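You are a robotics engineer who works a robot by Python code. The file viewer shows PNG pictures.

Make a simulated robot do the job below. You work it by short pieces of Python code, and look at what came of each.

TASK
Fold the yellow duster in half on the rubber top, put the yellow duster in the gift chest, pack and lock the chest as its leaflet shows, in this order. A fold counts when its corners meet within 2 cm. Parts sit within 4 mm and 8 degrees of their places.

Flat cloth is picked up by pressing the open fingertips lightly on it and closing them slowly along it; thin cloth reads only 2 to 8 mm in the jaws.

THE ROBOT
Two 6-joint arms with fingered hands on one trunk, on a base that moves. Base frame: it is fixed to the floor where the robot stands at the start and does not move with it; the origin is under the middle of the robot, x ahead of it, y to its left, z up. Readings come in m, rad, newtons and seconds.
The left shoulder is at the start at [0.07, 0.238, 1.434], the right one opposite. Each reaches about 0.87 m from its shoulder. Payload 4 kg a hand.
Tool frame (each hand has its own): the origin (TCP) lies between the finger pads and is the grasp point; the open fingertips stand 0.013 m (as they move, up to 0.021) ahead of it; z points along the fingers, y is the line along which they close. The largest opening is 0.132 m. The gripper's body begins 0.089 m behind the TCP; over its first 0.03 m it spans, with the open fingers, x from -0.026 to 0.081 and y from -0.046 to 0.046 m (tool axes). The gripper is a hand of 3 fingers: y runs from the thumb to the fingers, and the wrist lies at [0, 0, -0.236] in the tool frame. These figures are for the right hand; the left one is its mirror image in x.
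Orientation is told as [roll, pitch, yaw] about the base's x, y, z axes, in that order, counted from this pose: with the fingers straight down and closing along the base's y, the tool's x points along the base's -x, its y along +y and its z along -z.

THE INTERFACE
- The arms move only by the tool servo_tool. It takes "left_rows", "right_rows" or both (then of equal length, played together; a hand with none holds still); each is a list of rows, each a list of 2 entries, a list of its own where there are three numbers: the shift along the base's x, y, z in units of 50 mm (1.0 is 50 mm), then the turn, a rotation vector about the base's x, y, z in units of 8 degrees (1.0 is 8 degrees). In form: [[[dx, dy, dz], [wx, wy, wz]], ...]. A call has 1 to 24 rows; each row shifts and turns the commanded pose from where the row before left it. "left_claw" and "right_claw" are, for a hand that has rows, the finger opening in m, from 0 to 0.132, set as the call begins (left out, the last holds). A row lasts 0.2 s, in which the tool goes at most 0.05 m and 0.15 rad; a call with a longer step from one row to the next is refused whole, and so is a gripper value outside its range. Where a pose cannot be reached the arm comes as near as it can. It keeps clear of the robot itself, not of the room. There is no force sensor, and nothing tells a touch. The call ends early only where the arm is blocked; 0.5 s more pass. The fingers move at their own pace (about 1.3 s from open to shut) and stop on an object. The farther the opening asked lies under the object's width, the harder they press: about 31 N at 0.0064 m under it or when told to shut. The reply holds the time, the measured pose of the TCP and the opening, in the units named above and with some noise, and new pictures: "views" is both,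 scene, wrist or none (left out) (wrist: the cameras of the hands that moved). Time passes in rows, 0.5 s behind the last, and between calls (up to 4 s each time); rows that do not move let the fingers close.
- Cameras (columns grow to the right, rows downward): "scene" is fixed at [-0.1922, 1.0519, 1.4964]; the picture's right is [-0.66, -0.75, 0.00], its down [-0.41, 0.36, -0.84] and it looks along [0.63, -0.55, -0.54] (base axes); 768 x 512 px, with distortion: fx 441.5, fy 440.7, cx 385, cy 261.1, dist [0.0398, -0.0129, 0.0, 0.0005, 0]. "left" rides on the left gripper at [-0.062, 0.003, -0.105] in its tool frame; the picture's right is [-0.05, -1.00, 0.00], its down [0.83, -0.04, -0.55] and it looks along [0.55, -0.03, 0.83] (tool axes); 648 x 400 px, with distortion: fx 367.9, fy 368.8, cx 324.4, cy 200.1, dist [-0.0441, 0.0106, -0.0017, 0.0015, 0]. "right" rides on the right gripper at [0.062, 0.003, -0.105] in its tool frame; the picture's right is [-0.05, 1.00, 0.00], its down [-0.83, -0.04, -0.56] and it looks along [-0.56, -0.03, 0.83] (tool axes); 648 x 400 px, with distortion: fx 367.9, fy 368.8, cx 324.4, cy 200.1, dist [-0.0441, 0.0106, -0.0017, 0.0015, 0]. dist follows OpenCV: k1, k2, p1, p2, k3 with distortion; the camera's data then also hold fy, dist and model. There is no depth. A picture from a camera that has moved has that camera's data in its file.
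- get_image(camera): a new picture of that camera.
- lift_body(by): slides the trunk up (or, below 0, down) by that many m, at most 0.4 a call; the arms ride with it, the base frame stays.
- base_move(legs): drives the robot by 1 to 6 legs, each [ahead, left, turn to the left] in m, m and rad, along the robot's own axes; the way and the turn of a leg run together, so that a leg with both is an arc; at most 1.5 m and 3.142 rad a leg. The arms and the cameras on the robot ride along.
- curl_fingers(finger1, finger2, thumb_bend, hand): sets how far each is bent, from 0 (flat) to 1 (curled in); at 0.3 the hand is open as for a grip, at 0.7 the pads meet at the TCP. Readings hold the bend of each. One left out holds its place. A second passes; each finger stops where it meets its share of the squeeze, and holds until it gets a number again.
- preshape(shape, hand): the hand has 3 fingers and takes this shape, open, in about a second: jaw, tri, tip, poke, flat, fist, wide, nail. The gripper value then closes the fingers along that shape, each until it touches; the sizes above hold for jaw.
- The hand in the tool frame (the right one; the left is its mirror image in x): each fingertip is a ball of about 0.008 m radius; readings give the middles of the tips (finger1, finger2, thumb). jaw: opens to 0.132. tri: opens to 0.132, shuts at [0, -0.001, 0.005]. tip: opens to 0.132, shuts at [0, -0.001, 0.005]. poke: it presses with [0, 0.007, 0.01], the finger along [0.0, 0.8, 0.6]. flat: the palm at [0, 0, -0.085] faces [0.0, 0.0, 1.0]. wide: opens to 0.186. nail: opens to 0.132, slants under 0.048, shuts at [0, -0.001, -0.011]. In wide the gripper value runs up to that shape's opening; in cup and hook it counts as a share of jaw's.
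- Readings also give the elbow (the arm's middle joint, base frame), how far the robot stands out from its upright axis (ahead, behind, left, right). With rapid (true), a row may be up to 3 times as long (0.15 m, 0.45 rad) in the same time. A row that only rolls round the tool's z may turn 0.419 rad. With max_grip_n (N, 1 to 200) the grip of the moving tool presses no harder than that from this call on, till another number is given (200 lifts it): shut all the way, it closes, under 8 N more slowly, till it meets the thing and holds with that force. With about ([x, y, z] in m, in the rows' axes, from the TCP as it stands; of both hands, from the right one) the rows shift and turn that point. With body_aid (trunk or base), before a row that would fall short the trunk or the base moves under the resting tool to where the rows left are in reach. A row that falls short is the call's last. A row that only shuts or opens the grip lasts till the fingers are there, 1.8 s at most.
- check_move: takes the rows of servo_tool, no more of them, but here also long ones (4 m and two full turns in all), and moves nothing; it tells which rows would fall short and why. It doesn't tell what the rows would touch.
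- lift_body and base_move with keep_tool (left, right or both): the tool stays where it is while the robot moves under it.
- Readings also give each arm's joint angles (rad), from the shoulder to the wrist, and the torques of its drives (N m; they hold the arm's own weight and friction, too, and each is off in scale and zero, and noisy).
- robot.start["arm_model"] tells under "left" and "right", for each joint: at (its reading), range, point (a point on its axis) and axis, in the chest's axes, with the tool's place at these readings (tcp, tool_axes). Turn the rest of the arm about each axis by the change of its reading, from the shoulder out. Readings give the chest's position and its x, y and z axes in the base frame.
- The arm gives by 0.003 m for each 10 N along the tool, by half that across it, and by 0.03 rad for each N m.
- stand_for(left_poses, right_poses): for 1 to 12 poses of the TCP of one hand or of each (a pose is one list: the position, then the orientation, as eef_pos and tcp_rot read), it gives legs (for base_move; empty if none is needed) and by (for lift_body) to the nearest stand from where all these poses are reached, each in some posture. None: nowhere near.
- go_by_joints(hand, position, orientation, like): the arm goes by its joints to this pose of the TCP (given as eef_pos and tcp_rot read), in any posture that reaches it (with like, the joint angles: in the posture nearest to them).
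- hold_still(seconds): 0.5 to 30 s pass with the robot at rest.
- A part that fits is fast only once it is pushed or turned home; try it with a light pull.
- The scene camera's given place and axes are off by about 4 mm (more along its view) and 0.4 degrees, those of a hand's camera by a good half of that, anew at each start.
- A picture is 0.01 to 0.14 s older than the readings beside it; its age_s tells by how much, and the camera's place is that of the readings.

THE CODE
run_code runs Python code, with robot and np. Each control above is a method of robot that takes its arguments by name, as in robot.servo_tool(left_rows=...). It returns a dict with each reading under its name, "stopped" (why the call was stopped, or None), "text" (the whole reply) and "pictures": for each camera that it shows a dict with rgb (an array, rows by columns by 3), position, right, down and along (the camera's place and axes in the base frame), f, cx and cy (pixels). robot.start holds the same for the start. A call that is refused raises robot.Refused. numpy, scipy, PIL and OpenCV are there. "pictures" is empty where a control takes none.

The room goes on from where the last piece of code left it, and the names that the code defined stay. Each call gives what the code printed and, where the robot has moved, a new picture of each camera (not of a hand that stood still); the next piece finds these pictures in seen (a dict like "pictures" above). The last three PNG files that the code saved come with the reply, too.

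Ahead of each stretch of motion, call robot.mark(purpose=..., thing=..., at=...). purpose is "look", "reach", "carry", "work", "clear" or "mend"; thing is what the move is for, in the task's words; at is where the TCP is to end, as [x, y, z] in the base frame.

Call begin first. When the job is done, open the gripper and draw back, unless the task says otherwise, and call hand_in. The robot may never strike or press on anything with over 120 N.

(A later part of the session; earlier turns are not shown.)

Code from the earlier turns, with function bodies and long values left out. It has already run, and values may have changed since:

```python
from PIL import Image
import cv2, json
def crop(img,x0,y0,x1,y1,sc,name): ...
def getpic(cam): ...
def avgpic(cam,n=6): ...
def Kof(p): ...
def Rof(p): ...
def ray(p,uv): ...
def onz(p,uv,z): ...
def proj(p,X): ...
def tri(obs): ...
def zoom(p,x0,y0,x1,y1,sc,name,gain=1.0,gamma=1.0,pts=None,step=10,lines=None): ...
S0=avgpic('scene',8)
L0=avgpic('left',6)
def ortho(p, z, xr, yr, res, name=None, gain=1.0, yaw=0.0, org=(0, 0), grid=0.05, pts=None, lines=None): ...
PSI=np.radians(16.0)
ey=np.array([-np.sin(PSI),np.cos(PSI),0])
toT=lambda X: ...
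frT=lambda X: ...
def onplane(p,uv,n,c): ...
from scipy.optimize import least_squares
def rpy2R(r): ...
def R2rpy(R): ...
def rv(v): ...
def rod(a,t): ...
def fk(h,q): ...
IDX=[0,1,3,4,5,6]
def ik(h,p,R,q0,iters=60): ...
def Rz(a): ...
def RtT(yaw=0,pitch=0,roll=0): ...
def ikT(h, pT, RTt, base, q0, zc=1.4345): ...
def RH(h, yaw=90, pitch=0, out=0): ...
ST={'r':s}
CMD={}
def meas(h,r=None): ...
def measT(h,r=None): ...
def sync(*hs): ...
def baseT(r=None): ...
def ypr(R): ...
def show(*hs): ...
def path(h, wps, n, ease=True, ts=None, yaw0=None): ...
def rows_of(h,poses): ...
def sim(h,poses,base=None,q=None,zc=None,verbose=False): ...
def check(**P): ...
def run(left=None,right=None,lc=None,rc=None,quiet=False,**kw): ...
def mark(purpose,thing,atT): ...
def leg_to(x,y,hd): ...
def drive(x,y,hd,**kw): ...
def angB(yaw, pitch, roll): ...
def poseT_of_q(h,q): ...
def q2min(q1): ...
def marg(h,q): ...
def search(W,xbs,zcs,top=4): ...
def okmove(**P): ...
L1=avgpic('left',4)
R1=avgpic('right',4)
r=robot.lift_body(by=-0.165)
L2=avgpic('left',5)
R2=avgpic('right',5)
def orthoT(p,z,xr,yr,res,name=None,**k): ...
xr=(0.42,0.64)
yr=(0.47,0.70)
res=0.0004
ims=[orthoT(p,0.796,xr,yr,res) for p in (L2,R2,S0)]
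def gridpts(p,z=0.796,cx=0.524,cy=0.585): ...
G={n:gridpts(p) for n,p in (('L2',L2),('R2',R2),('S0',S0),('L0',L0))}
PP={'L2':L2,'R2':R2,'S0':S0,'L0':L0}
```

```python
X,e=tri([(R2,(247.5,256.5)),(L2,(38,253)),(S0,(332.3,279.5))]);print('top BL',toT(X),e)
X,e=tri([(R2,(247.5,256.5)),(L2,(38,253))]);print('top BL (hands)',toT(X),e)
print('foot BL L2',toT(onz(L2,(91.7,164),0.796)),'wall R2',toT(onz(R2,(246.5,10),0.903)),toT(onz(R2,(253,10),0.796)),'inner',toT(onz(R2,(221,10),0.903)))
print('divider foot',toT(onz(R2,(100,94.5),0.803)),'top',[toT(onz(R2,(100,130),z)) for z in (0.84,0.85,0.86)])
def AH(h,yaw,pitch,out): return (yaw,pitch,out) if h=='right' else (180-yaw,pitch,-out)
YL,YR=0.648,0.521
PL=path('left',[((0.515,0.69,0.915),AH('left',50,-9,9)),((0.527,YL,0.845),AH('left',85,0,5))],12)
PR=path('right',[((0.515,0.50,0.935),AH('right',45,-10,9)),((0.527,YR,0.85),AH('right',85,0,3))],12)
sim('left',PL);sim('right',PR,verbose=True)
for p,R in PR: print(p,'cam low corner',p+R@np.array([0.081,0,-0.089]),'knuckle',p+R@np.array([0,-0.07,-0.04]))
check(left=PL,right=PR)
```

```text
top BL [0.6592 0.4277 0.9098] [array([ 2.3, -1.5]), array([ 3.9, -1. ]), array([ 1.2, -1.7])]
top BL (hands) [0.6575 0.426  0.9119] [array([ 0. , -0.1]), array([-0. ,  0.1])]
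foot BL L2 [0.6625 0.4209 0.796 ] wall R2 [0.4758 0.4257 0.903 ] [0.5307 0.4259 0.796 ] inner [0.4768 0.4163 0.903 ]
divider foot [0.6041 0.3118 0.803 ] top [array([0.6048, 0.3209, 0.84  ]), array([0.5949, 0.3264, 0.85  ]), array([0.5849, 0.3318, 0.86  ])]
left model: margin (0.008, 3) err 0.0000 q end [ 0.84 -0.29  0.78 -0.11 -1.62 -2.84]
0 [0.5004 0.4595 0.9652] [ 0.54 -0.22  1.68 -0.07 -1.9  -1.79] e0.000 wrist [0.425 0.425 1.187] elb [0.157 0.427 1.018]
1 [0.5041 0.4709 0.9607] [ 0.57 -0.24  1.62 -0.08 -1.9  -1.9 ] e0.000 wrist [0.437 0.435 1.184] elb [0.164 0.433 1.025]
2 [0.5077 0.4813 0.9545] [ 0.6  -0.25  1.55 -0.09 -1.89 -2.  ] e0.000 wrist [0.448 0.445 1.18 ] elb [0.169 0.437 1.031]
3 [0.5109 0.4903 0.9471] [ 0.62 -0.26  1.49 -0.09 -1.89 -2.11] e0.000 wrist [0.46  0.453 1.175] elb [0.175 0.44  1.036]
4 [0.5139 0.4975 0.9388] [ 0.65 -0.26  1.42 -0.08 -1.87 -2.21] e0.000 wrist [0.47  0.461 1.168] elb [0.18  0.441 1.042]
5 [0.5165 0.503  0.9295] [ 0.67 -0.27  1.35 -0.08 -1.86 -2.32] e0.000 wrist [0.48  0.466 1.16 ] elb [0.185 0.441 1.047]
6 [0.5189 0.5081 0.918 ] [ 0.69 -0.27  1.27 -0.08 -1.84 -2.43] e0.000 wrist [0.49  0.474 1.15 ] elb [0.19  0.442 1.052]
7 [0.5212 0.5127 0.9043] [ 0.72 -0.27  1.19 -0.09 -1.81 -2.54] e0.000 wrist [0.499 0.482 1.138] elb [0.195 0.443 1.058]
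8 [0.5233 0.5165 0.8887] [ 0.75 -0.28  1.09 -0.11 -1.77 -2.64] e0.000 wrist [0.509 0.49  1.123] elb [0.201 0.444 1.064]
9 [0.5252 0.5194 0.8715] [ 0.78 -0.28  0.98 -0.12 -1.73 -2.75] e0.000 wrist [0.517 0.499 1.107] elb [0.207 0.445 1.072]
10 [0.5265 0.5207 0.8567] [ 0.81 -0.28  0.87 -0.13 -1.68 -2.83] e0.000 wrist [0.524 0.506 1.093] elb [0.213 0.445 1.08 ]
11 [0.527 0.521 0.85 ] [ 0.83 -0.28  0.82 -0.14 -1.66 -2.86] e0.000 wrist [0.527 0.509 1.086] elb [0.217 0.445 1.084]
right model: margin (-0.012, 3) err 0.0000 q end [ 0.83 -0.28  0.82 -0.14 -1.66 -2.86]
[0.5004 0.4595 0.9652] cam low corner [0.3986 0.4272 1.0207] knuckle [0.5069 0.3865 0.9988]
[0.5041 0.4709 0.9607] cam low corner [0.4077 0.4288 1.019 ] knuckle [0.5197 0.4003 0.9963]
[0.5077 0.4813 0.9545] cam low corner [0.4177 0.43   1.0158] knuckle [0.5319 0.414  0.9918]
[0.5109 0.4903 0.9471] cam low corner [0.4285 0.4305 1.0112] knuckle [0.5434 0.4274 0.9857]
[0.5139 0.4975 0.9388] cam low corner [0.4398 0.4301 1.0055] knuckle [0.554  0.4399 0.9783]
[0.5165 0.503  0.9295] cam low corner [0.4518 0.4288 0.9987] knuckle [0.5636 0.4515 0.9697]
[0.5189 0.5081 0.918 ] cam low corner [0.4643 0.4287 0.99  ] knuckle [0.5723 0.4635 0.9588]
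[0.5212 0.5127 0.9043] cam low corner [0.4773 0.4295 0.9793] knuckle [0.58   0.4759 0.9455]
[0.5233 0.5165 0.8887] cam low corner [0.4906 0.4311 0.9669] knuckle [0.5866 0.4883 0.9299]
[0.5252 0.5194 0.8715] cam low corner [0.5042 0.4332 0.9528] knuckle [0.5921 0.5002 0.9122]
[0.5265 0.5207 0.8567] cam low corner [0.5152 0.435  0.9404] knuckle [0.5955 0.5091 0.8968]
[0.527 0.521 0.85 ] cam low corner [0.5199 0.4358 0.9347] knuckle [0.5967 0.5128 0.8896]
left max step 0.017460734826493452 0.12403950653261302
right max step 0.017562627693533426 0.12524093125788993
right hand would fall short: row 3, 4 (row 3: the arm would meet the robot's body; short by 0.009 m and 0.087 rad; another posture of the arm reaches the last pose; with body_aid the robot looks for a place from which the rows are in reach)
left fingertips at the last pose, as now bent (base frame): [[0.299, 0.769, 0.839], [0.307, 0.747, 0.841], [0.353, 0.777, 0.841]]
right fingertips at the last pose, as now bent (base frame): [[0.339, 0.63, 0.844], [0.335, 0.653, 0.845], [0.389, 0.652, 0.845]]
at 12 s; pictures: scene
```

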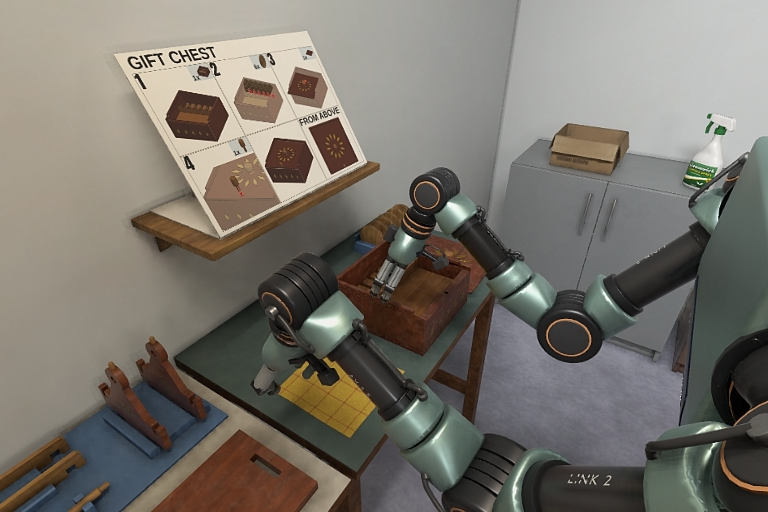

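```python
for uv in [(416,257.5),(417.5,267),(452,279),(386,261),(387.5,243.5),(387.5,239.5)]: print(uv,toT(onplane(S0,uv,ey,0.208)))
PL=path('left',[((0.517,0.69,0.915),AH('left',50,-8,11)),((0.527,YL,0.84),AH('left',85,0,5))],12)
PR=path('right',[((0.519,0.497,0.93),AH('right',45,-8,12)),((0.527,YR,0.84),AH('right',85,0,3))],12)
sim('left',PL);sim('right',PR)
print(min(min((p+R@np.array([0.081,0,-0.089]))[2] for p,R in PR),9))
if okmove(left=PL,right=PR):
    mark('reach','yellow duster',(0.527,0.585,0.81))
    run(left=PL,right=PR)
```

```text
(416, 257.5) [0.564  0.208  0.8813]
(417.5, 267) [0.5583 0.208  0.8537]
(452, 279) [0.4587 0.208  0.8534]
(386, 261) [0.6566 0.208  0.8379]
(387.5, 243.5) [0.6519 0.208  0.8953]
(387.5, 239.5) [0.652  0.208  0.9077]
left model: margin (0.028, 0) err 0.0000 q end [ 0.84 -0.29  0.76 -0.11 -1.61 -2.84]
right model: margin (0.053, 0) err 0.0000 q end [ 0.83 -0.27  0.79 -0.13 -1.63 -2.86]
0.9246549476207256
t 15.3 stopped None base [-0.1004  0.594  -0.1291] zc 1.2701
left T [0.5248 0.6472 0.8408] err [-2.2 -0.8  0.8] ypr [95.2  0.2 -4.8] gap 0.0374 q [ 0.817 -0.297  0.812 -0.12  -1.634 -2.841]
right T [0.5266 0.5208 0.8388] err [-0.4 -0.2 -1.2] ypr [84.9  0.   3. ] gap 0.0357 q [ 0.805 -0.279  0.838 -0.143 -1.649 -2.862]
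at 15 s; pictures: scene, right, left
```

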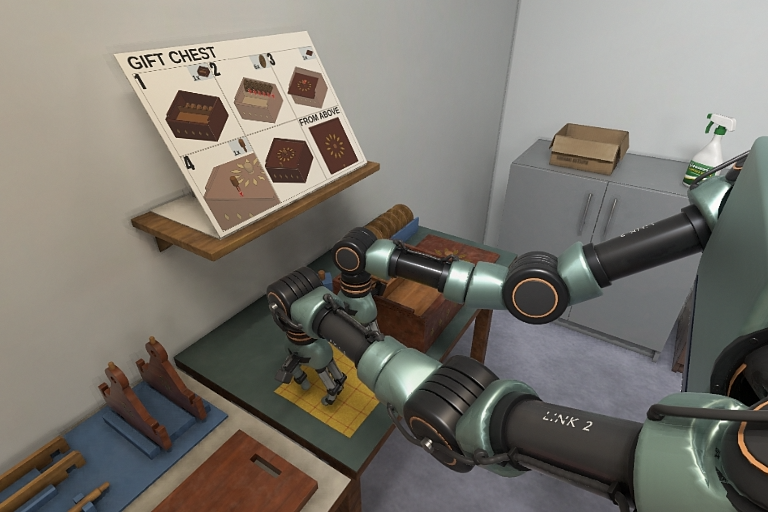

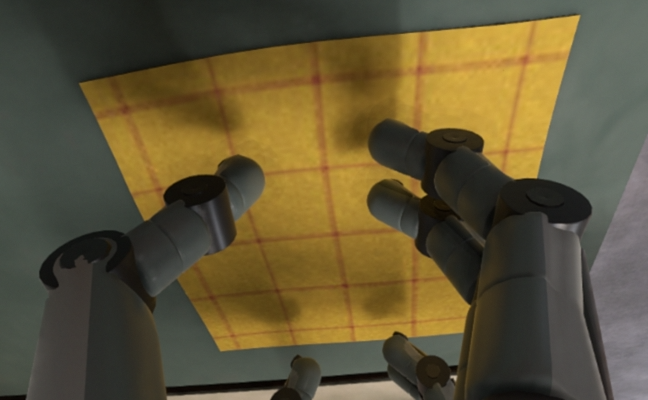

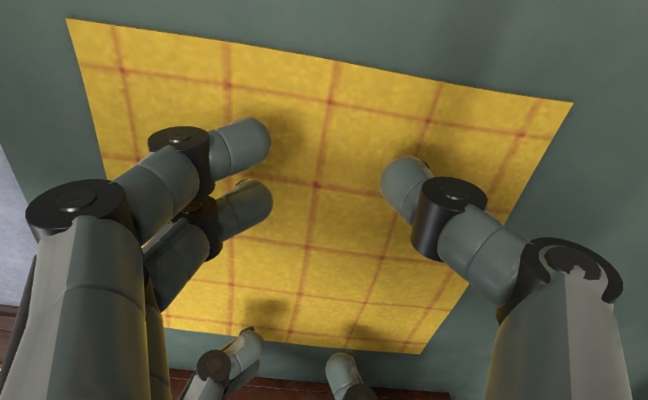

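```python
L3=avgpic('left',5);R3=avgpic('right',5)
print([np.round(getpic('left')['position'],4) for i in range(3)])
PP.update(L3=L3,R3=R3,L1=L1,R1=R1)
for n in ('L2','R2','L3','R3'): G[n]=gridpts(PP[n],z=0.799,cx=0.527,cy=0.578)
OBS=[]  # (picture name, point name, uv)
for n in G:
    for k,X in G[n].items(): OBS.append((n,('g',)+k,proj(PP[n],frT(X))[0]))
OBS+= [('L1','tabBR',(379.5,116)),('R1','tabBR',(457,126.5)),('R2','chTBL',(247.5,256.5)),('L2','chTBL',(38,253)),('S0','chTBL',(332.3,279.5)),('S0','hole',(445.5,292.3)),('L0','hole',(376.5,133.7)),
  ('S0','chFL',(424.5,319.6)),('L0','chFL',(266,168)),('S0','chBBL',(335,316.7)),('L2','chBBL',(91.7,164))]
CAL={'L':np.zeros(6),'R':np.zeros(6),'S':np.zeros(6)}
def corr(p,c,d=None):
    q=dict(p);R=Rof(p);U,_,Vt=np.linalg.svd(R);R=U@Vt
    q['position']=np.array(p['position'])+R.T@c[:3];Rn=(R.T@rv(c[3:])).T
    if d is not None: q['position']=q['position']+d[:3];Rn=Rn@rv(d[3:]).T
    q['right'],q['down'],q['along']=Rn;return q
def fproj(p,X):
    C=(X-p['position'])@Rof(p).T;x=C[:,0]/C[:,2];y=C[:,1]/C[:,2];r2=x*x+y*y;k1,k2,p1,p2,k3=p['dist'];f=1+k1*r2+k2*r2*r2+k3*r2**3
    return np.stack([p['f']*(x*f+2*p1*x*y+p2*(r2+2*x*x))+p['cx'],p['fy']*(y*f+p1*(r2+2*y*y)+2*p2*x*y)+p['cy']],1)
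def bundle(OBS,verbose=True):
    from collections import Counter
    cnt=Counter(o[1] for o in OBS);O=[o for o in OBS if cnt[o[1]]>=2]
    names=sorted(set(o[1] for o in O),key=str);pics=sorted(set(o[0] for o in O));ni={n:i for i,n in enumerate(names)}
    X0=np.array([tri([(PP[o[0]],o[2]) for o in O if o[1]==n])[0] for n in names])
    by={n:([ni[o[1]] for o in O if o[0]==n],np.array([o[2] for o in O if o[0]==n],float)) for n in pics}
    sg=np.r_[[.0015]*3,[.003]*3,[.0015]*3,[.003]*3,[.003,.003,.005],[.005]*3];sd=np.tile([.0004]*3+[.0015]*3,len(pics))
    gi=[i for i,n in enumerate(names) if n[0]=='g' and isinstance(n,tuple)]
    def unpack(v): return v[:18]*sg,(v[18:18+6*len(pics)]*sd).reshape(-1,6),X0+v[18+6*len(pics):].reshape(-1,3)*1e-3
    def f(v,parts=False):
        c,d,X=unpack(v);C={'L':c[:6],'R':c[6:12],'S':c[12:]};rs={}
        for j,n in enumerate(pics):
            rs[n]=(fproj(corr(PP[n],C[n[0]],d[j] if n[0]!='S' else None),X[by[n][0]])-by[n][1])
        if parts: return rs
        e=np.concatenate([r.ravel() for r in rs.values()])/0.5;e=np.sign(e)*np.sqrt(8*np.log1p(e*e/8))
        return np.r_[e,v[:18+6*len(pics)],(X[gi,2]-X[gi,2].mean())/0.0004]
    sol=least_squares(f,np.zeros(18+6*len(pics)+3*len(names)),max_nfev=40)
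    c,d,X=unpack(sol.x);CAL.update(L=c[:6],R=c[6:12],S=c[12:])
    if verbose:
        for k in CAL: print(k,'mm',np.round(CAL[k][:3]*1000,1),'deg',np.round(np.degrees(CAL[k][3:]),2))
        for n,r in f(sol.x,True).items(): print(n,len(r),'median res',np.round(np.median(np.linalg.norm(r,axis=1)),2),'max',np.round(np.linalg.norm(r,axis=1).max(),1),'pose',np.round(d[pics.index(n)]*1000,1))
    global PC
    PC={n:corr(PP[n],CAL[n[0]],d[j] if n[0]!='S' else None) for j,n in enumerate(pics)}
    return {n:toT(X[i]) for n,i in ni.items()}
PT=bundle(OBS)
for k,v in PT.items():
    if not isinstance(k,tuple) or k[1]==0: print(k,v)
Image.fromarray(np.hstack([orthoT(PC[n],PT[('g',0,0)][2],(0.42,0.64),(0.47,0.69),0.0003) for n in ('L3','R3')])).save('a.png')
```

```text
[array([0.2986, 0.834 , 0.9392]), array([0.2986, 0.834 , 0.9392]), array([0.2986, 0.834 , 0.9392])]
L mm [ 0.2 -0.7  2.8] deg [ 0.1  -0.02 -0.12]
R mm [ 2.4 -0.7 -3. ] deg [0.03 0.04 0.02]
S mm [ 0.5 -1.6  2.7] deg [0.16 0.15 0.06]
L0 19 median res 0.07 max 0.1 pose [ 0.1 -0.  -0.1 -0.2 -0.5 -0.1]
L1 1 median res 0.1 max 0.1 pose [-0.   0.  -0.   0.   0.3 -0. ]
L2 13 median res 0.1 max 0.2 pose [ 0.1  0.1  0.2 -0.  -1.   0.4]
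L3 15 median res 0.1 max 0.2 pose [-0.1 -0.1 -0.3  0.3  0.7  0.1]
R1 1 median res 0.11 max 0.1 pose [ 0.  -0.   0.   0.1 -0.3 -0.1]
R2 15 median res 0.07 max 0.3 pose [-0.1  0.1 -0.1 -0.2  0.5  0.1]
R3 13 median res 0.11 max 0.3 pose [-0.  -0.2  0.2  0.   0.1  0.1]
S0 28 median res 0.09 max 0.3 pose [ 0. -0. -0. -0. -0.  0.]
('g', 0, -1) [0.5257 0.5387 0.8   ]
('g', 0, -2) [0.5233 0.4984 0.8002]
('g', 0, 0) [0.5258 0.5789 0.8   ]
('g', 0, 1) [0.5252 0.6195 0.8   ]
('g', 0, 2) [0.5253 0.6599 0.8003]
chBBL [0.6601 0.4262 0.7985]
chFL [0.4167 0.4273 0.9021]
chTBL [0.6579 0.4281 0.911 ]
hole [0.4257 0.3115 0.8957]
tabBR [ 0.8688 -0.097   0.7989]
at 15 s; pictures: a.png
```

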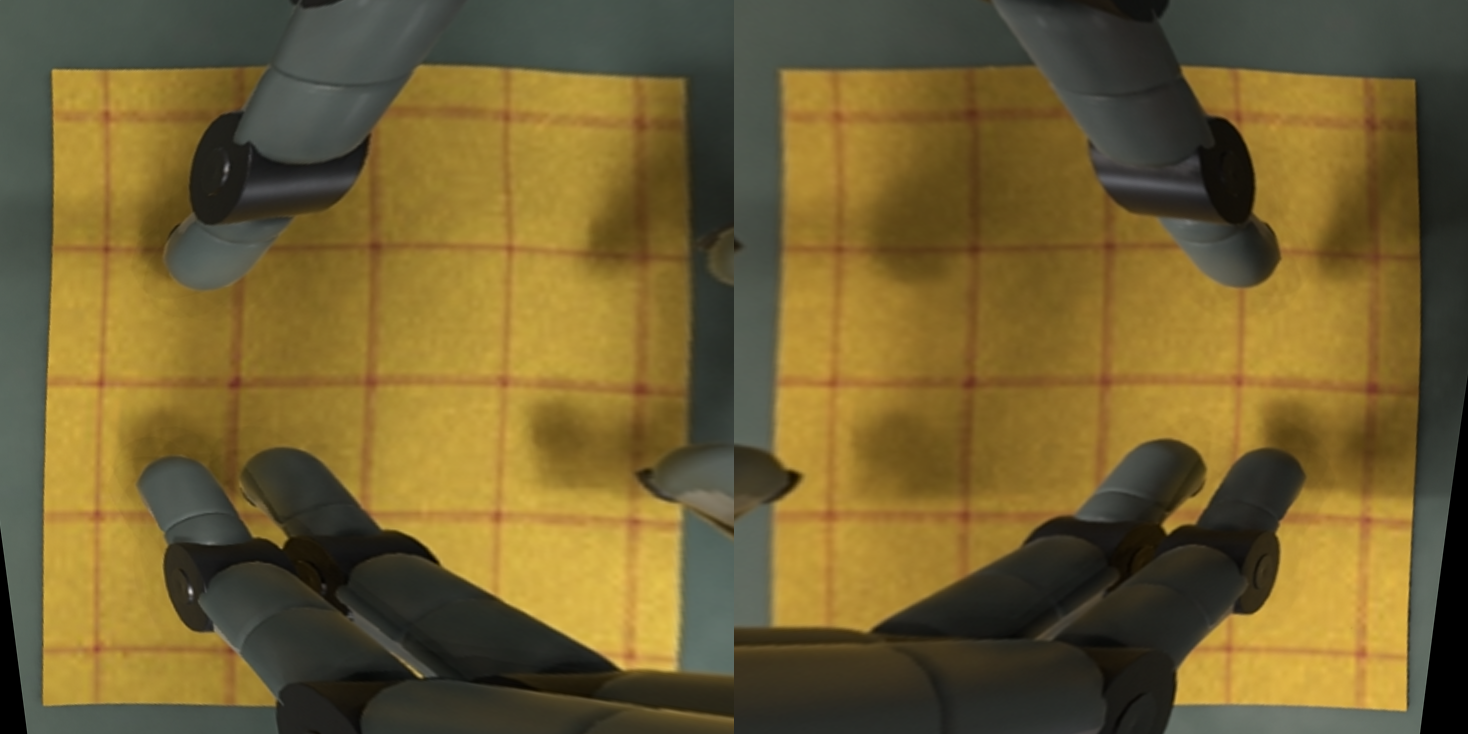

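```python
def torq(h): return np.array(ST['r'][h+'_joint torques'])[IDX]
def tips(h):
    p,R=measT(h);return p+np.array(ST['r'][h+'_fingertips'])@R.T
print(torq('left'),torq('right'))
YL,YR=0.650,0.521
PL=path('left',[((0.5255,YL,0.8105),AH('left',87,0,2))],6)
PR=path('right',[((0.524,YR,0.8105),AH('right',87,0,0.5))],6)
sim('left',PL);sim('right',PR)
if okmove(left=PL,right=PR):
    run(left=PL,right=PR)
    for h in ('left','right'): print(h,torq(h),ST['r'][h+'_bend'],ST['r'][h+'_fingertips'],'\n',tips(h))
```

```text
[16.88 -4.71  5.81  0.04  0.11  0.09] [15.77 -4.71  5.91 -0.24  0.28 -0.18]
left model: margin (0.034, 1) err 0.0000 q end [ 0.87 -0.3   0.62 -0.15 -1.5  -2.85]
right model: margin (0.053, 4) err 0.0000 q end [ 0.84 -0.28  0.67 -0.18 -1.53 -2.87]
t 17.0 stopped None base [-0.1004  0.5939 -0.1291] zc 1.2702
left T [0.5245 0.6491 0.8146] err [-1.  -0.9  4.1] ypr [93.1 -0.1 -2.1] gap 0.0379 q [ 0.846 -0.3    0.674 -0.162 -1.534 -2.854]
right T [0.5242 0.5224 0.8151] err [0.2 1.4 4.6] ypr [86.9 -0.3  0.9] gap 0.0366 q [ 0.824 -0.286  0.721 -0.18  -1.557 -2.875]
left [14.45 -3.21  3.2   0.13  0.33  0.04] [0.6, 0.59, 0.58] [[-0.0124, 0.0256, 0.0052], [0.0124, 0.0267, 0.005], [0.0006, -0.0268, 0.004]] 
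 [[0.4983 0.6599 0.809 ]
 [0.4985 0.6351 0.8101]
 [0.5513 0.6498 0.8106]]
right [12.13 -2.95  3.36 -0.07  0.45 -0.29] [0.59, 0.59, 0.59] [[0.0122, 0.0267, 0.005], [-0.0123, 0.0263, 0.0041], [0.0004, -0.0274, 0.0039]] 
 [[0.4969 0.5118 0.8098]
 [0.4986 0.5362 0.8111]
 [0.5516 0.5206 0.8113]]
at 17 s; pictures: scene, right, left
```

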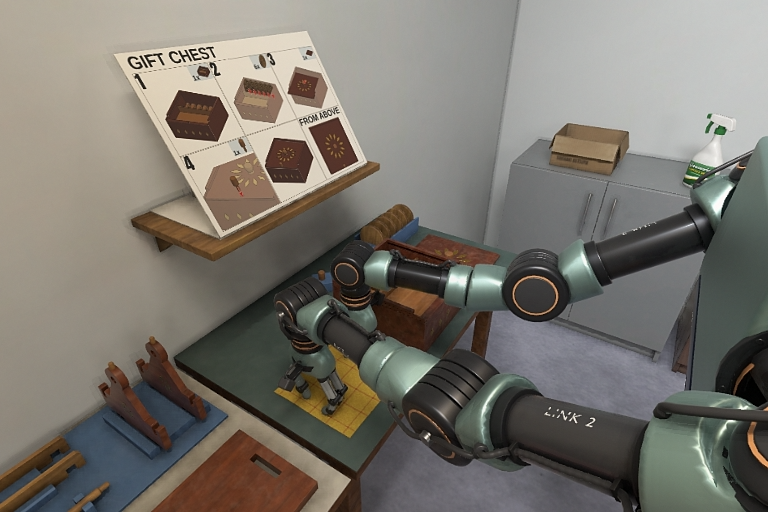

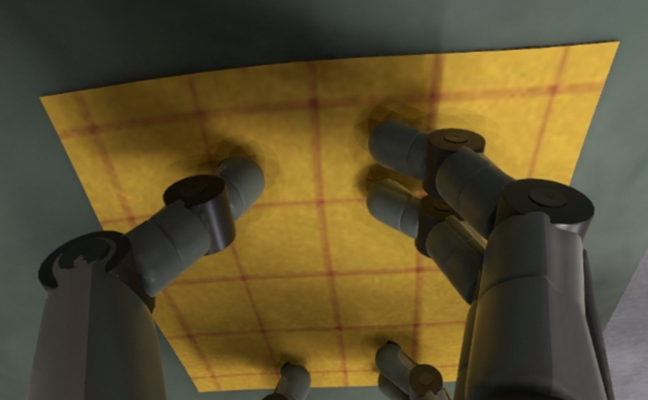

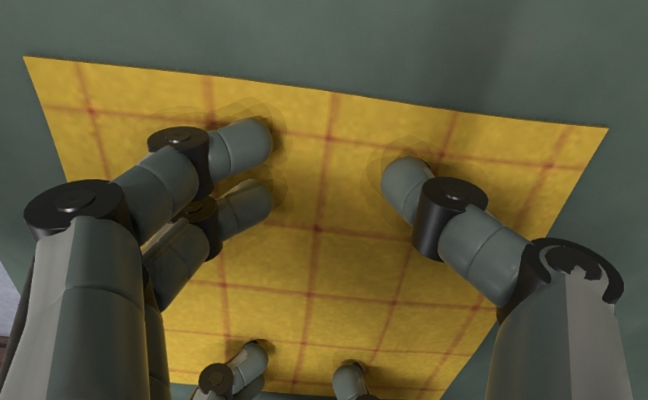

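```python
mark('work','yellow duster',(0.525,0.585,0.812))
PL=path('left',[((0.5255,YL,0.8112),AH('left',87,1.1,0.8))],1)
PR=path('right',[((0.524,YR,0.8115),AH('right',87,1.1,0.3))],1)
run(left=PL,right=PR)
for h in ('left','right'): print(h,torq(h))
def hold(h,n): return [CMD[h]]*n
run(left=hold('left',4),right=hold('right',4),lc=0.0,rc=0.0,max_grip_n=7.5)
for h in ('left','right'): print(h,torq(h),ST['r'][h+'_bend'],ST['r'][h+'_fingertips'],'\n',tips(h))
```

```text
t 17.7 stopped None base [-0.1004  0.5939 -0.1291] zc 1.27
left T [0.5263 0.6491 0.8159] err [ 0.8 -0.9  4.7] ypr [93.4  0.9 -0.5] gap 0.0345 q [ 0.888 -0.305  0.6   -0.18  -1.522 -2.836]
right T [0.5244 0.5225 0.8154] err [0.4 1.5 3.9] ypr [86.7  0.5  0.6] gap 0.0353 q [ 0.845 -0.284  0.686 -0.175 -1.557 -2.866]
left [13.85 -2.11  3.07 -0.21  0.27  0.02]
right [11.29 -3.73  3.27 -0.07  0.07 -0.31]
t 19.0 stopped None base [-0.1004  0.5939 -0.1291] zc 1.27
left T [0.5252 0.6492 0.8156] err [-0.3 -0.8  4.4] ypr [93.1  0.7 -0.6] gap 0.0304 q [ 0.887 -0.304  0.6   -0.178 -1.518 -2.838]
right T [0.5247 0.5219 0.8162] err [0.7 0.9 4.7] ypr [86.8  0.8  0.4] gap 0.0247 q [ 0.85  -0.284  0.677 -0.176 -1.559 -2.866]
left [14.27 -2.91  2.82 -0.16 -0.33  0.08] [0.61, 0.65, 0.59] [[-0.0117, 0.0224, 0.0053], [0.0124, 0.0174, 0.0057], [0.0001, -0.0261, 0.0046]] 
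 [[0.5021 0.6596 0.8105]
 [0.5084 0.6358 0.8102]
 [0.5512 0.6505 0.8107]]
right [11.07 -2.9   3.71 -0.09  0.96 -0.13] [0.62, 0.67, 0.6] [[0.0121, 0.0219, 0.0053], [-0.0123, 0.0124, 0.0063], [-0.0003, -0.0264, 0.0052]] 
 [[0.5021 0.5111 0.8111]
 [0.5129 0.5349 0.8102]
 [0.551  0.5208 0.8106]]
at 19 s; pictures: scene, right, left
```

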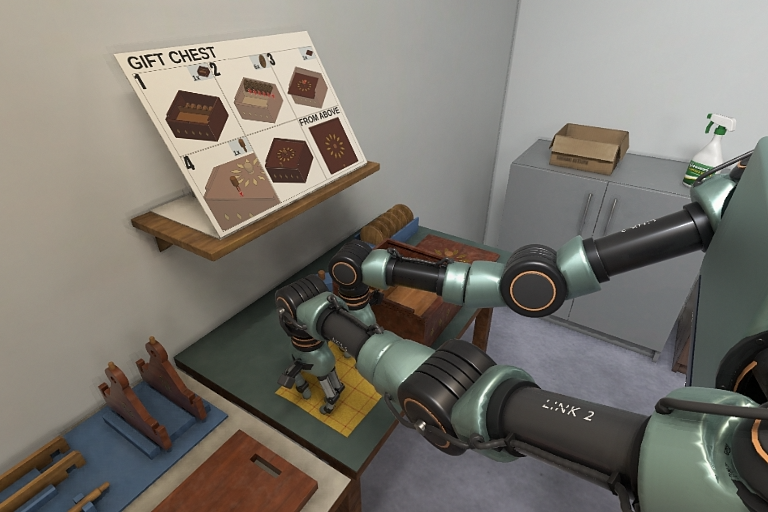

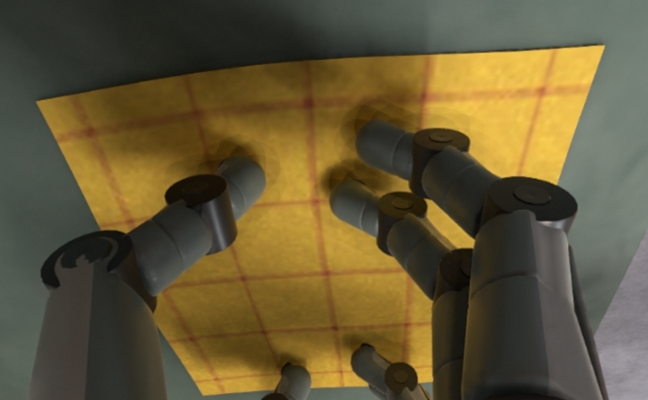

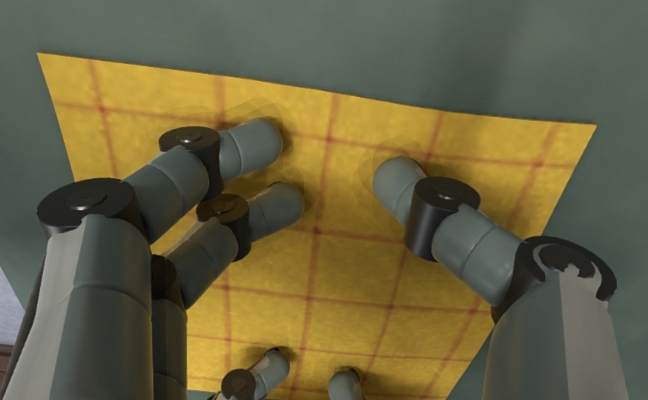

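```python
PL=path('left',[((0.5255,YL,0.8127),AH('left',87,1.1,0.8))],2)
PR=path('right',[((0.524,YR,0.8130),AH('right',87,1.1,0.3))],2)
run(left=PL,right=PR,lc=0.014,rc=0.014,max_grip_n=30)
for h in ('left','right'): print(h,torq(h),ST['r'][h+'_bend'],ST['r'][h+'_fingertips'],'\n',tips(h))
```

```text
t 21.2 stopped None base [-0.1004  0.594  -0.1291] zc 1.2699
left T [0.525  0.6479 0.8131] err [-0.5 -2.1  0.4] ypr [93.1  0.9 -0.6] gap 0.0082 q [ 0.874 -0.305  0.618 -0.182 -1.529 -2.838]
right T [0.5253 0.5216 0.8149] err [1.3 0.6 1.9] ypr [86.7  0.7  0.4] gap 0.0139 q [ 0.845 -0.286  0.686 -0.182 -1.562 -2.866]
left [17.09 -4.14  5.    0.03 -0.06  0.  ] [0.71, 0.72, 0.67] [[-0.0121, 0.008, 0.0034], [0.012, 0.0034, 0.0036], [0.0001, -0.01, 0.0021]] 
 [[0.5163 0.6595 0.8097]
 [0.5222 0.6357 0.8097]
 [0.535  0.6483 0.8108]]
right [13.32 -4.21  4.26  0.02  0.16 -0.21] [0.66, 0.66, 0.66] [[0.0125, 0.0146, 0.0049], [-0.0124, 0.0136, 0.0054], [-0.0003, -0.0144, 0.0034]] 
 [[0.51   0.51   0.8101]
 [0.5124 0.5348 0.8098]
 [0.5397 0.5211 0.8113]]
at 21 s; pictures: scene, right, left
```

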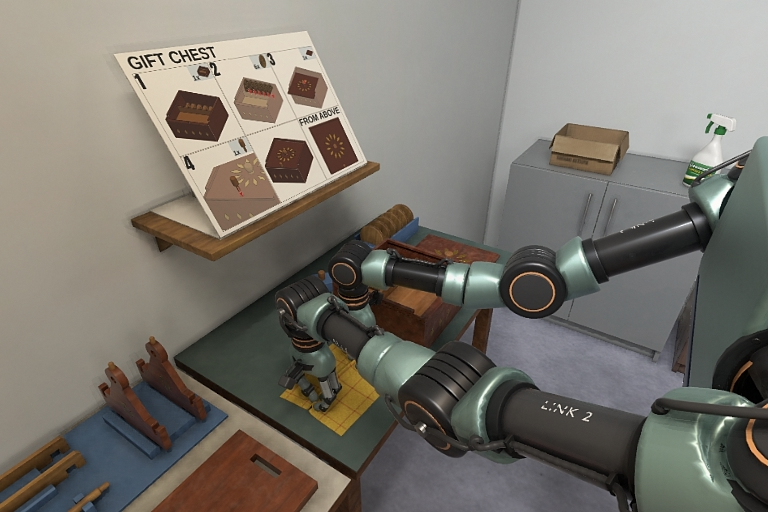

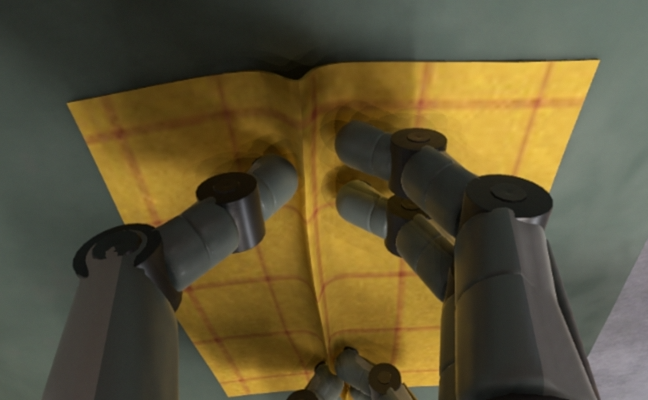

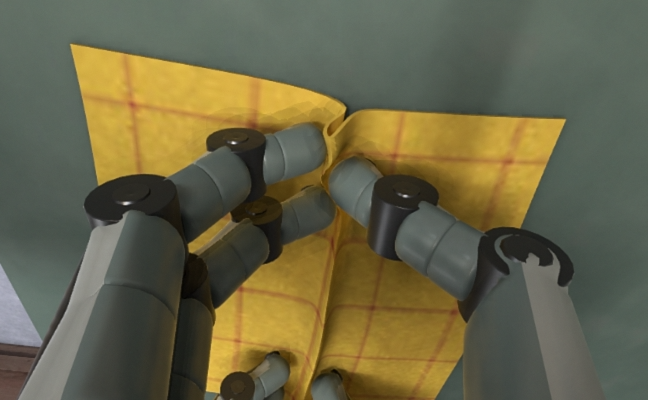

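```python
PL=path('left',[((0.5255,YL,0.8122),AH('left',87,1.1,0.8))],2)
PR=path('right',[((0.524,YR,0.8115),AH('right',87,1.1,0.3))],2)
run(left=PL,right=PR,lc=0.0,rc=0.0,max_grip_n=30)
for h in ('left','right'): print(h,torq(h),ST['r'][h+'_bend'],ST['r'][h+'_fingertips'],'\n',tips(h))
def cpic(cam,n=3): return corr(avgpic(cam,n),CAL[cam[0].upper()])
a,b=cpic('left'),cpic('right')
Image.fromarray(np.hstack([orthoT(p,0.800,(0.42,0.64),(0.47,0.69),0.0003) for p in (a,b)])).save('a.png')
```

```text
t 22.3 stopped None base [-0.1004  0.5939 -0.1291] zc 1.2695
left T [0.5249 0.6476 0.8131] err [-0.6 -2.4  0.9] ypr [93.1  0.9 -0.6] gap 0.0048 q [ 0.88  -0.305  0.607 -0.18  -1.524 -2.836]
right T [0.5259 0.5226 0.8146] err [1.9 1.6 3.1] ypr [86.7  0.6  0.2] gap 0.0001 q [ 0.848 -0.286  0.679 -0.182 -1.555 -2.862]
left [16.89 -3.64  4.33  0.05  0.08  0.04] [0.73, 0.73, 0.69] [[-0.0126, 0.004, 0.0021], [0.0115, 0.0016, 0.0034], [0.0003, -0.0075, 0.0008]] 
 [[0.5202 0.6599 0.811 ]
 [0.5239 0.636  0.8098]
 [0.5324 0.6477 0.8122]]
right [11.61 -5.01  2.82  0.04  0.25 -0.15] [0.71, 0.72, 0.68] [[0.0123, 0.0056, 0.0069], [-0.0122, 0.0039, 0.0045], [-0.0002, -0.0142, 0.0049]] 
 [[0.5195 0.5106 0.8077]
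 [0.5227 0.535  0.8102]
 [0.54   0.522  0.8095]]
at 22 s; pictures: scene, right, left, a.png
```

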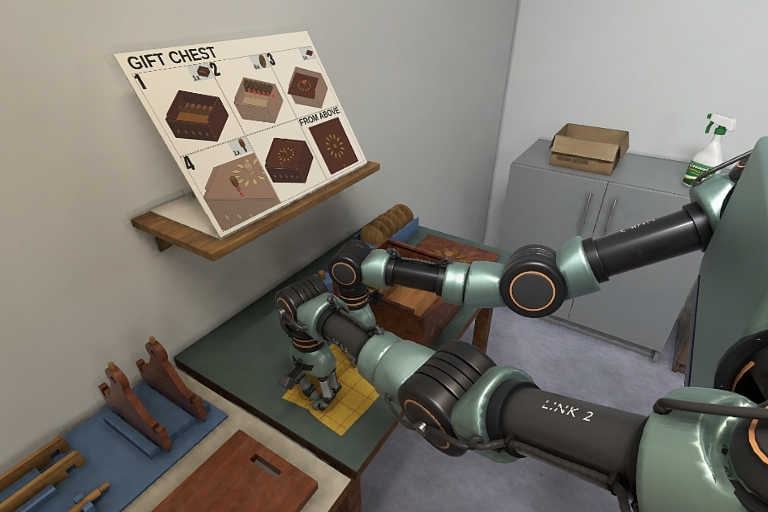

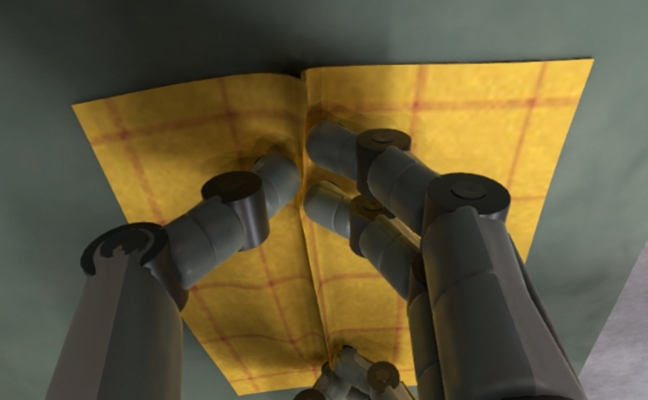

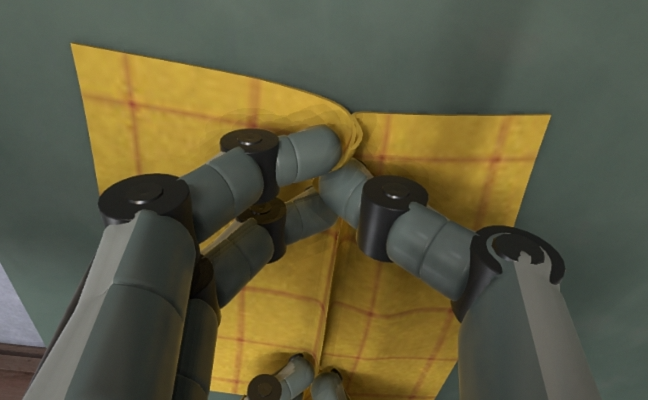

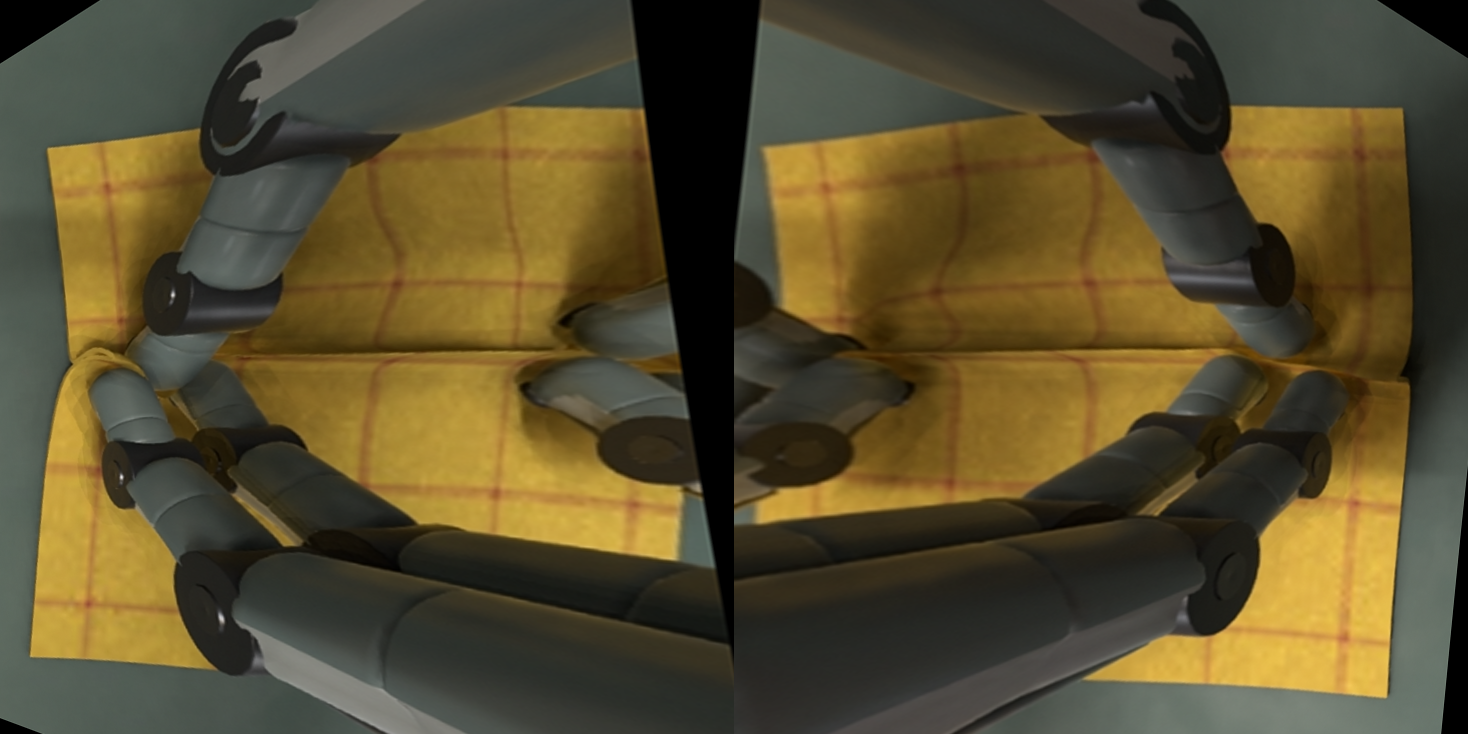

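```python
mark('mend','yellow duster',(0.519,0.585,0.82))
PL=path('left',[((0.5255,YL,0.818),AH('left',87,1.1,1.5)),((0.519,YL,0.820),AH('left',87,1.1,1.5))],4)
PR=path('right',[((0.524,YR,0.818),AH('right',87,1.1,0.3)),((0.519,YR,0.820),AH('right',87,1.1,0.3))],4)
sim('left',PL);sim('right',PR)
if okmove(left=PL,right=PR):
    run(left=PL,right=PR,lc=0.036,rc=0.036)
    for h in ('left','right'): print(h,torq(h),ST['r'][h+'_bend'],ST['r'][h+'_fingertips'],'\n',tips(h))
    a,b=cpic('left'),cpic('right')
    Image.fromarray(np.hstack([orthoT(p,0.800,(0.42,0.64),(0.47,0.69),0.0003) for p in (a,b)])).save('a.png')
```

```text
left model: margin (0.01, 3) err 0.0000 q end [ 0.85 -0.31  0.68 -0.17 -1.57 -2.85]
right model: margin (0.037, 3) err 0.0000 q end [ 0.83 -0.29  0.72 -0.18 -1.59 -2.88]
t 23.7 stopped None base [-0.1004  0.594  -0.1291] zc 1.2699
left T [0.519  0.65   0.8206] err [-0.   0.   0.6] ypr [93.2  1.2 -1.3] gap 0.0373 q [ 0.827 -0.311  0.73  -0.182 -1.593 -2.855]
right T [0.5181 0.5224 0.8188] err [-0.9  1.4 -1.2] ypr [86.8  1.2  0.4] gap 0.0358 q [ 0.805 -0.295  0.77  -0.194 -1.611 -2.876]
left [17.   -4.98  5.61 -0.07 -0.09  0.05] [0.59, 0.59, 0.59] [[-0.0124, 0.026, 0.0053], [0.0123, 0.0259, 0.0046], [0.0002, -0.0271, 0.0042]] 
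 [[0.4922 0.6608 0.8156]
 [0.4937 0.6362 0.8169]
 [0.5459 0.6512 0.8158]]
right [15.58 -4.52  6.19 -0.25  0.27 -0.18] [0.59, 0.59, 0.59] [[0.011, 0.0256, 0.0048], [-0.0116, 0.0261, 0.0054], [0.0002, -0.0278, 0.0033]] 
 [[0.4918 0.5129 0.8145]
 [0.4926 0.5355 0.814 ]
 [0.5457 0.5207 0.8149]]
at 24 s; pictures: scene, right, left, a.png
```

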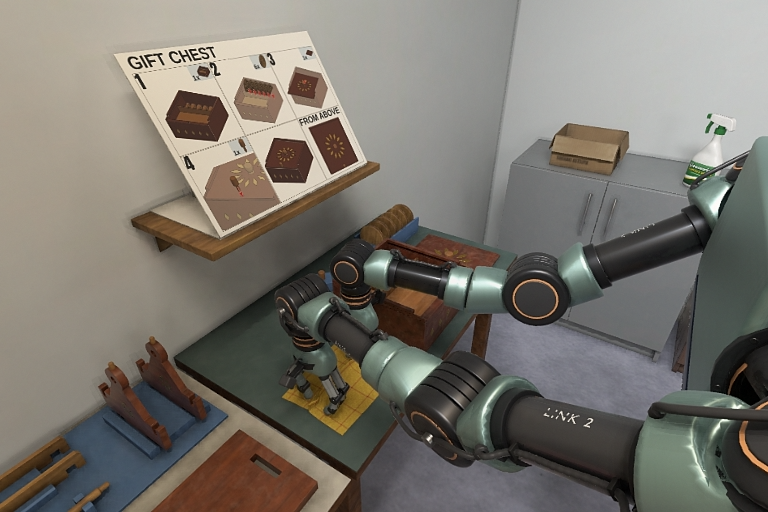

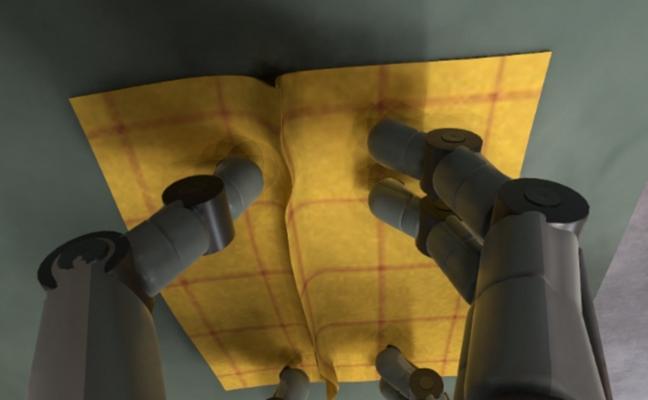

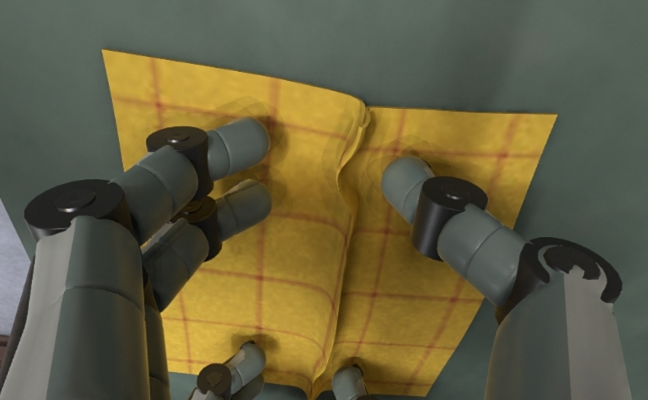

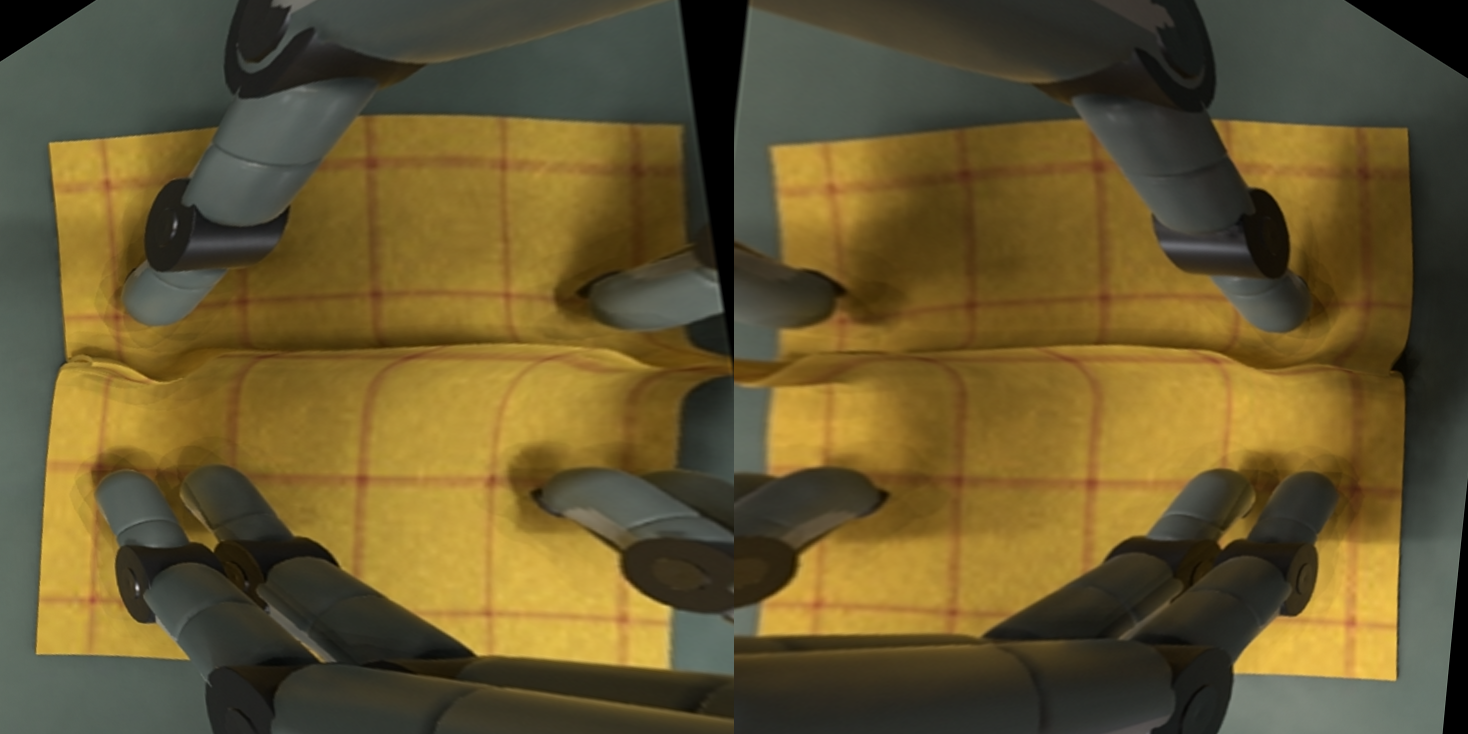

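```python
mark('mend','yellow duster',(0.518,0.585,0.813))
PL=path('left',[((0.5185,YL,0.8125),AH('left',87,1.1,1.0))],3)
PR=path('right',[((0.5175,YR,0.8135),AH('right',87,1.1,0.0))],3)
run(left=PL,right=PR)
for h in ('left','right'): print(h,torq(h))
PL=path('left',[((0.5185,YL,0.8120),AH('left',87,1.1,1.0))],2)
PR=path('right',[((0.5175,YR,0.8128),AH('right',87,1.1,0.0))],2)
run(left=PL,right=PR,lc=0.0,rc=0.0,max_grip_n=25)
for h in ('left','right'): print(h,torq(h),ST['r'][h+'_bend'],ST['r'][h+'_fingertips'],'\n',tips(h))
a,b=cpic('left'),cpic('right')
Image.fromarray(np.hstack([orthoT(p,0.800,(0.42,0.64),(0.47,0.69),0.0003) for p in (a,b)])).save('a.png')
```

```text
t 24.8 stopped None base [-0.1004  0.594  -0.1291] zc 1.2701
left T [0.5191 0.6497 0.8147] err [ 0.6 -0.3  2.2] ypr [93.4  1.  -0.9] gap 0.0371 q [ 0.838 -0.311  0.689 -0.187 -1.562 -2.847]
right T [0.5179 0.5219 0.8144] err [0.4 0.9 0.9] ypr [86.7  0.8  0.4] gap 0.0364 q [ 0.801 -0.293  0.759 -0.194 -1.593 -2.873]
left [14.35 -4.1   3.51 -0.03 -0.01  0.09]
right [13.25 -4.01  4.29 -0.14  0.03 -0.17]
t 25.9 stopped None base [-0.1004  0.5939 -0.1291] zc 1.2695
left T [0.5166 0.6485 0.8161] err [-1.9 -1.5  4.1] ypr [93.2  1.  -0.9] gap 0.0269 q [ 0.836 -0.311  0.693 -0.188 -1.566 -2.847]
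right T [0.5179 0.5219 0.8148] err [0.4 0.9 2. ] ypr [86.7  0.8  0.3] gap 0.0221 q [ 0.808 -0.293  0.749 -0.194 -1.592 -2.871]
left [14.33 -3.74  3.19 -0.14  0.04  0.02] [0.64, 0.65, 0.59] [[-0.0123, 0.0184, 0.0065], [0.012, 0.0164, 0.0046], [-0.0003, -0.0273, 0.0035]] 
 [[0.4974 0.6597 0.8098]
 [0.5008 0.6356 0.812 ]
 [0.5437 0.6503 0.8121]]
right [13.17 -3.36  4.36 -0.16  0.53 -0.19] [0.64, 0.67, 0.6] [[0.0124, 0.0164, 0.0058], [-0.0124, 0.0144, 0.0051], [0.0001, -0.0273, 0.0044]] 
 [[0.5007 0.5105 0.8092]
 [0.5042 0.5351 0.81  ]
 [0.5451 0.5202 0.81  ]]
at 26 s; pictures: scene, right, left, a.png
```

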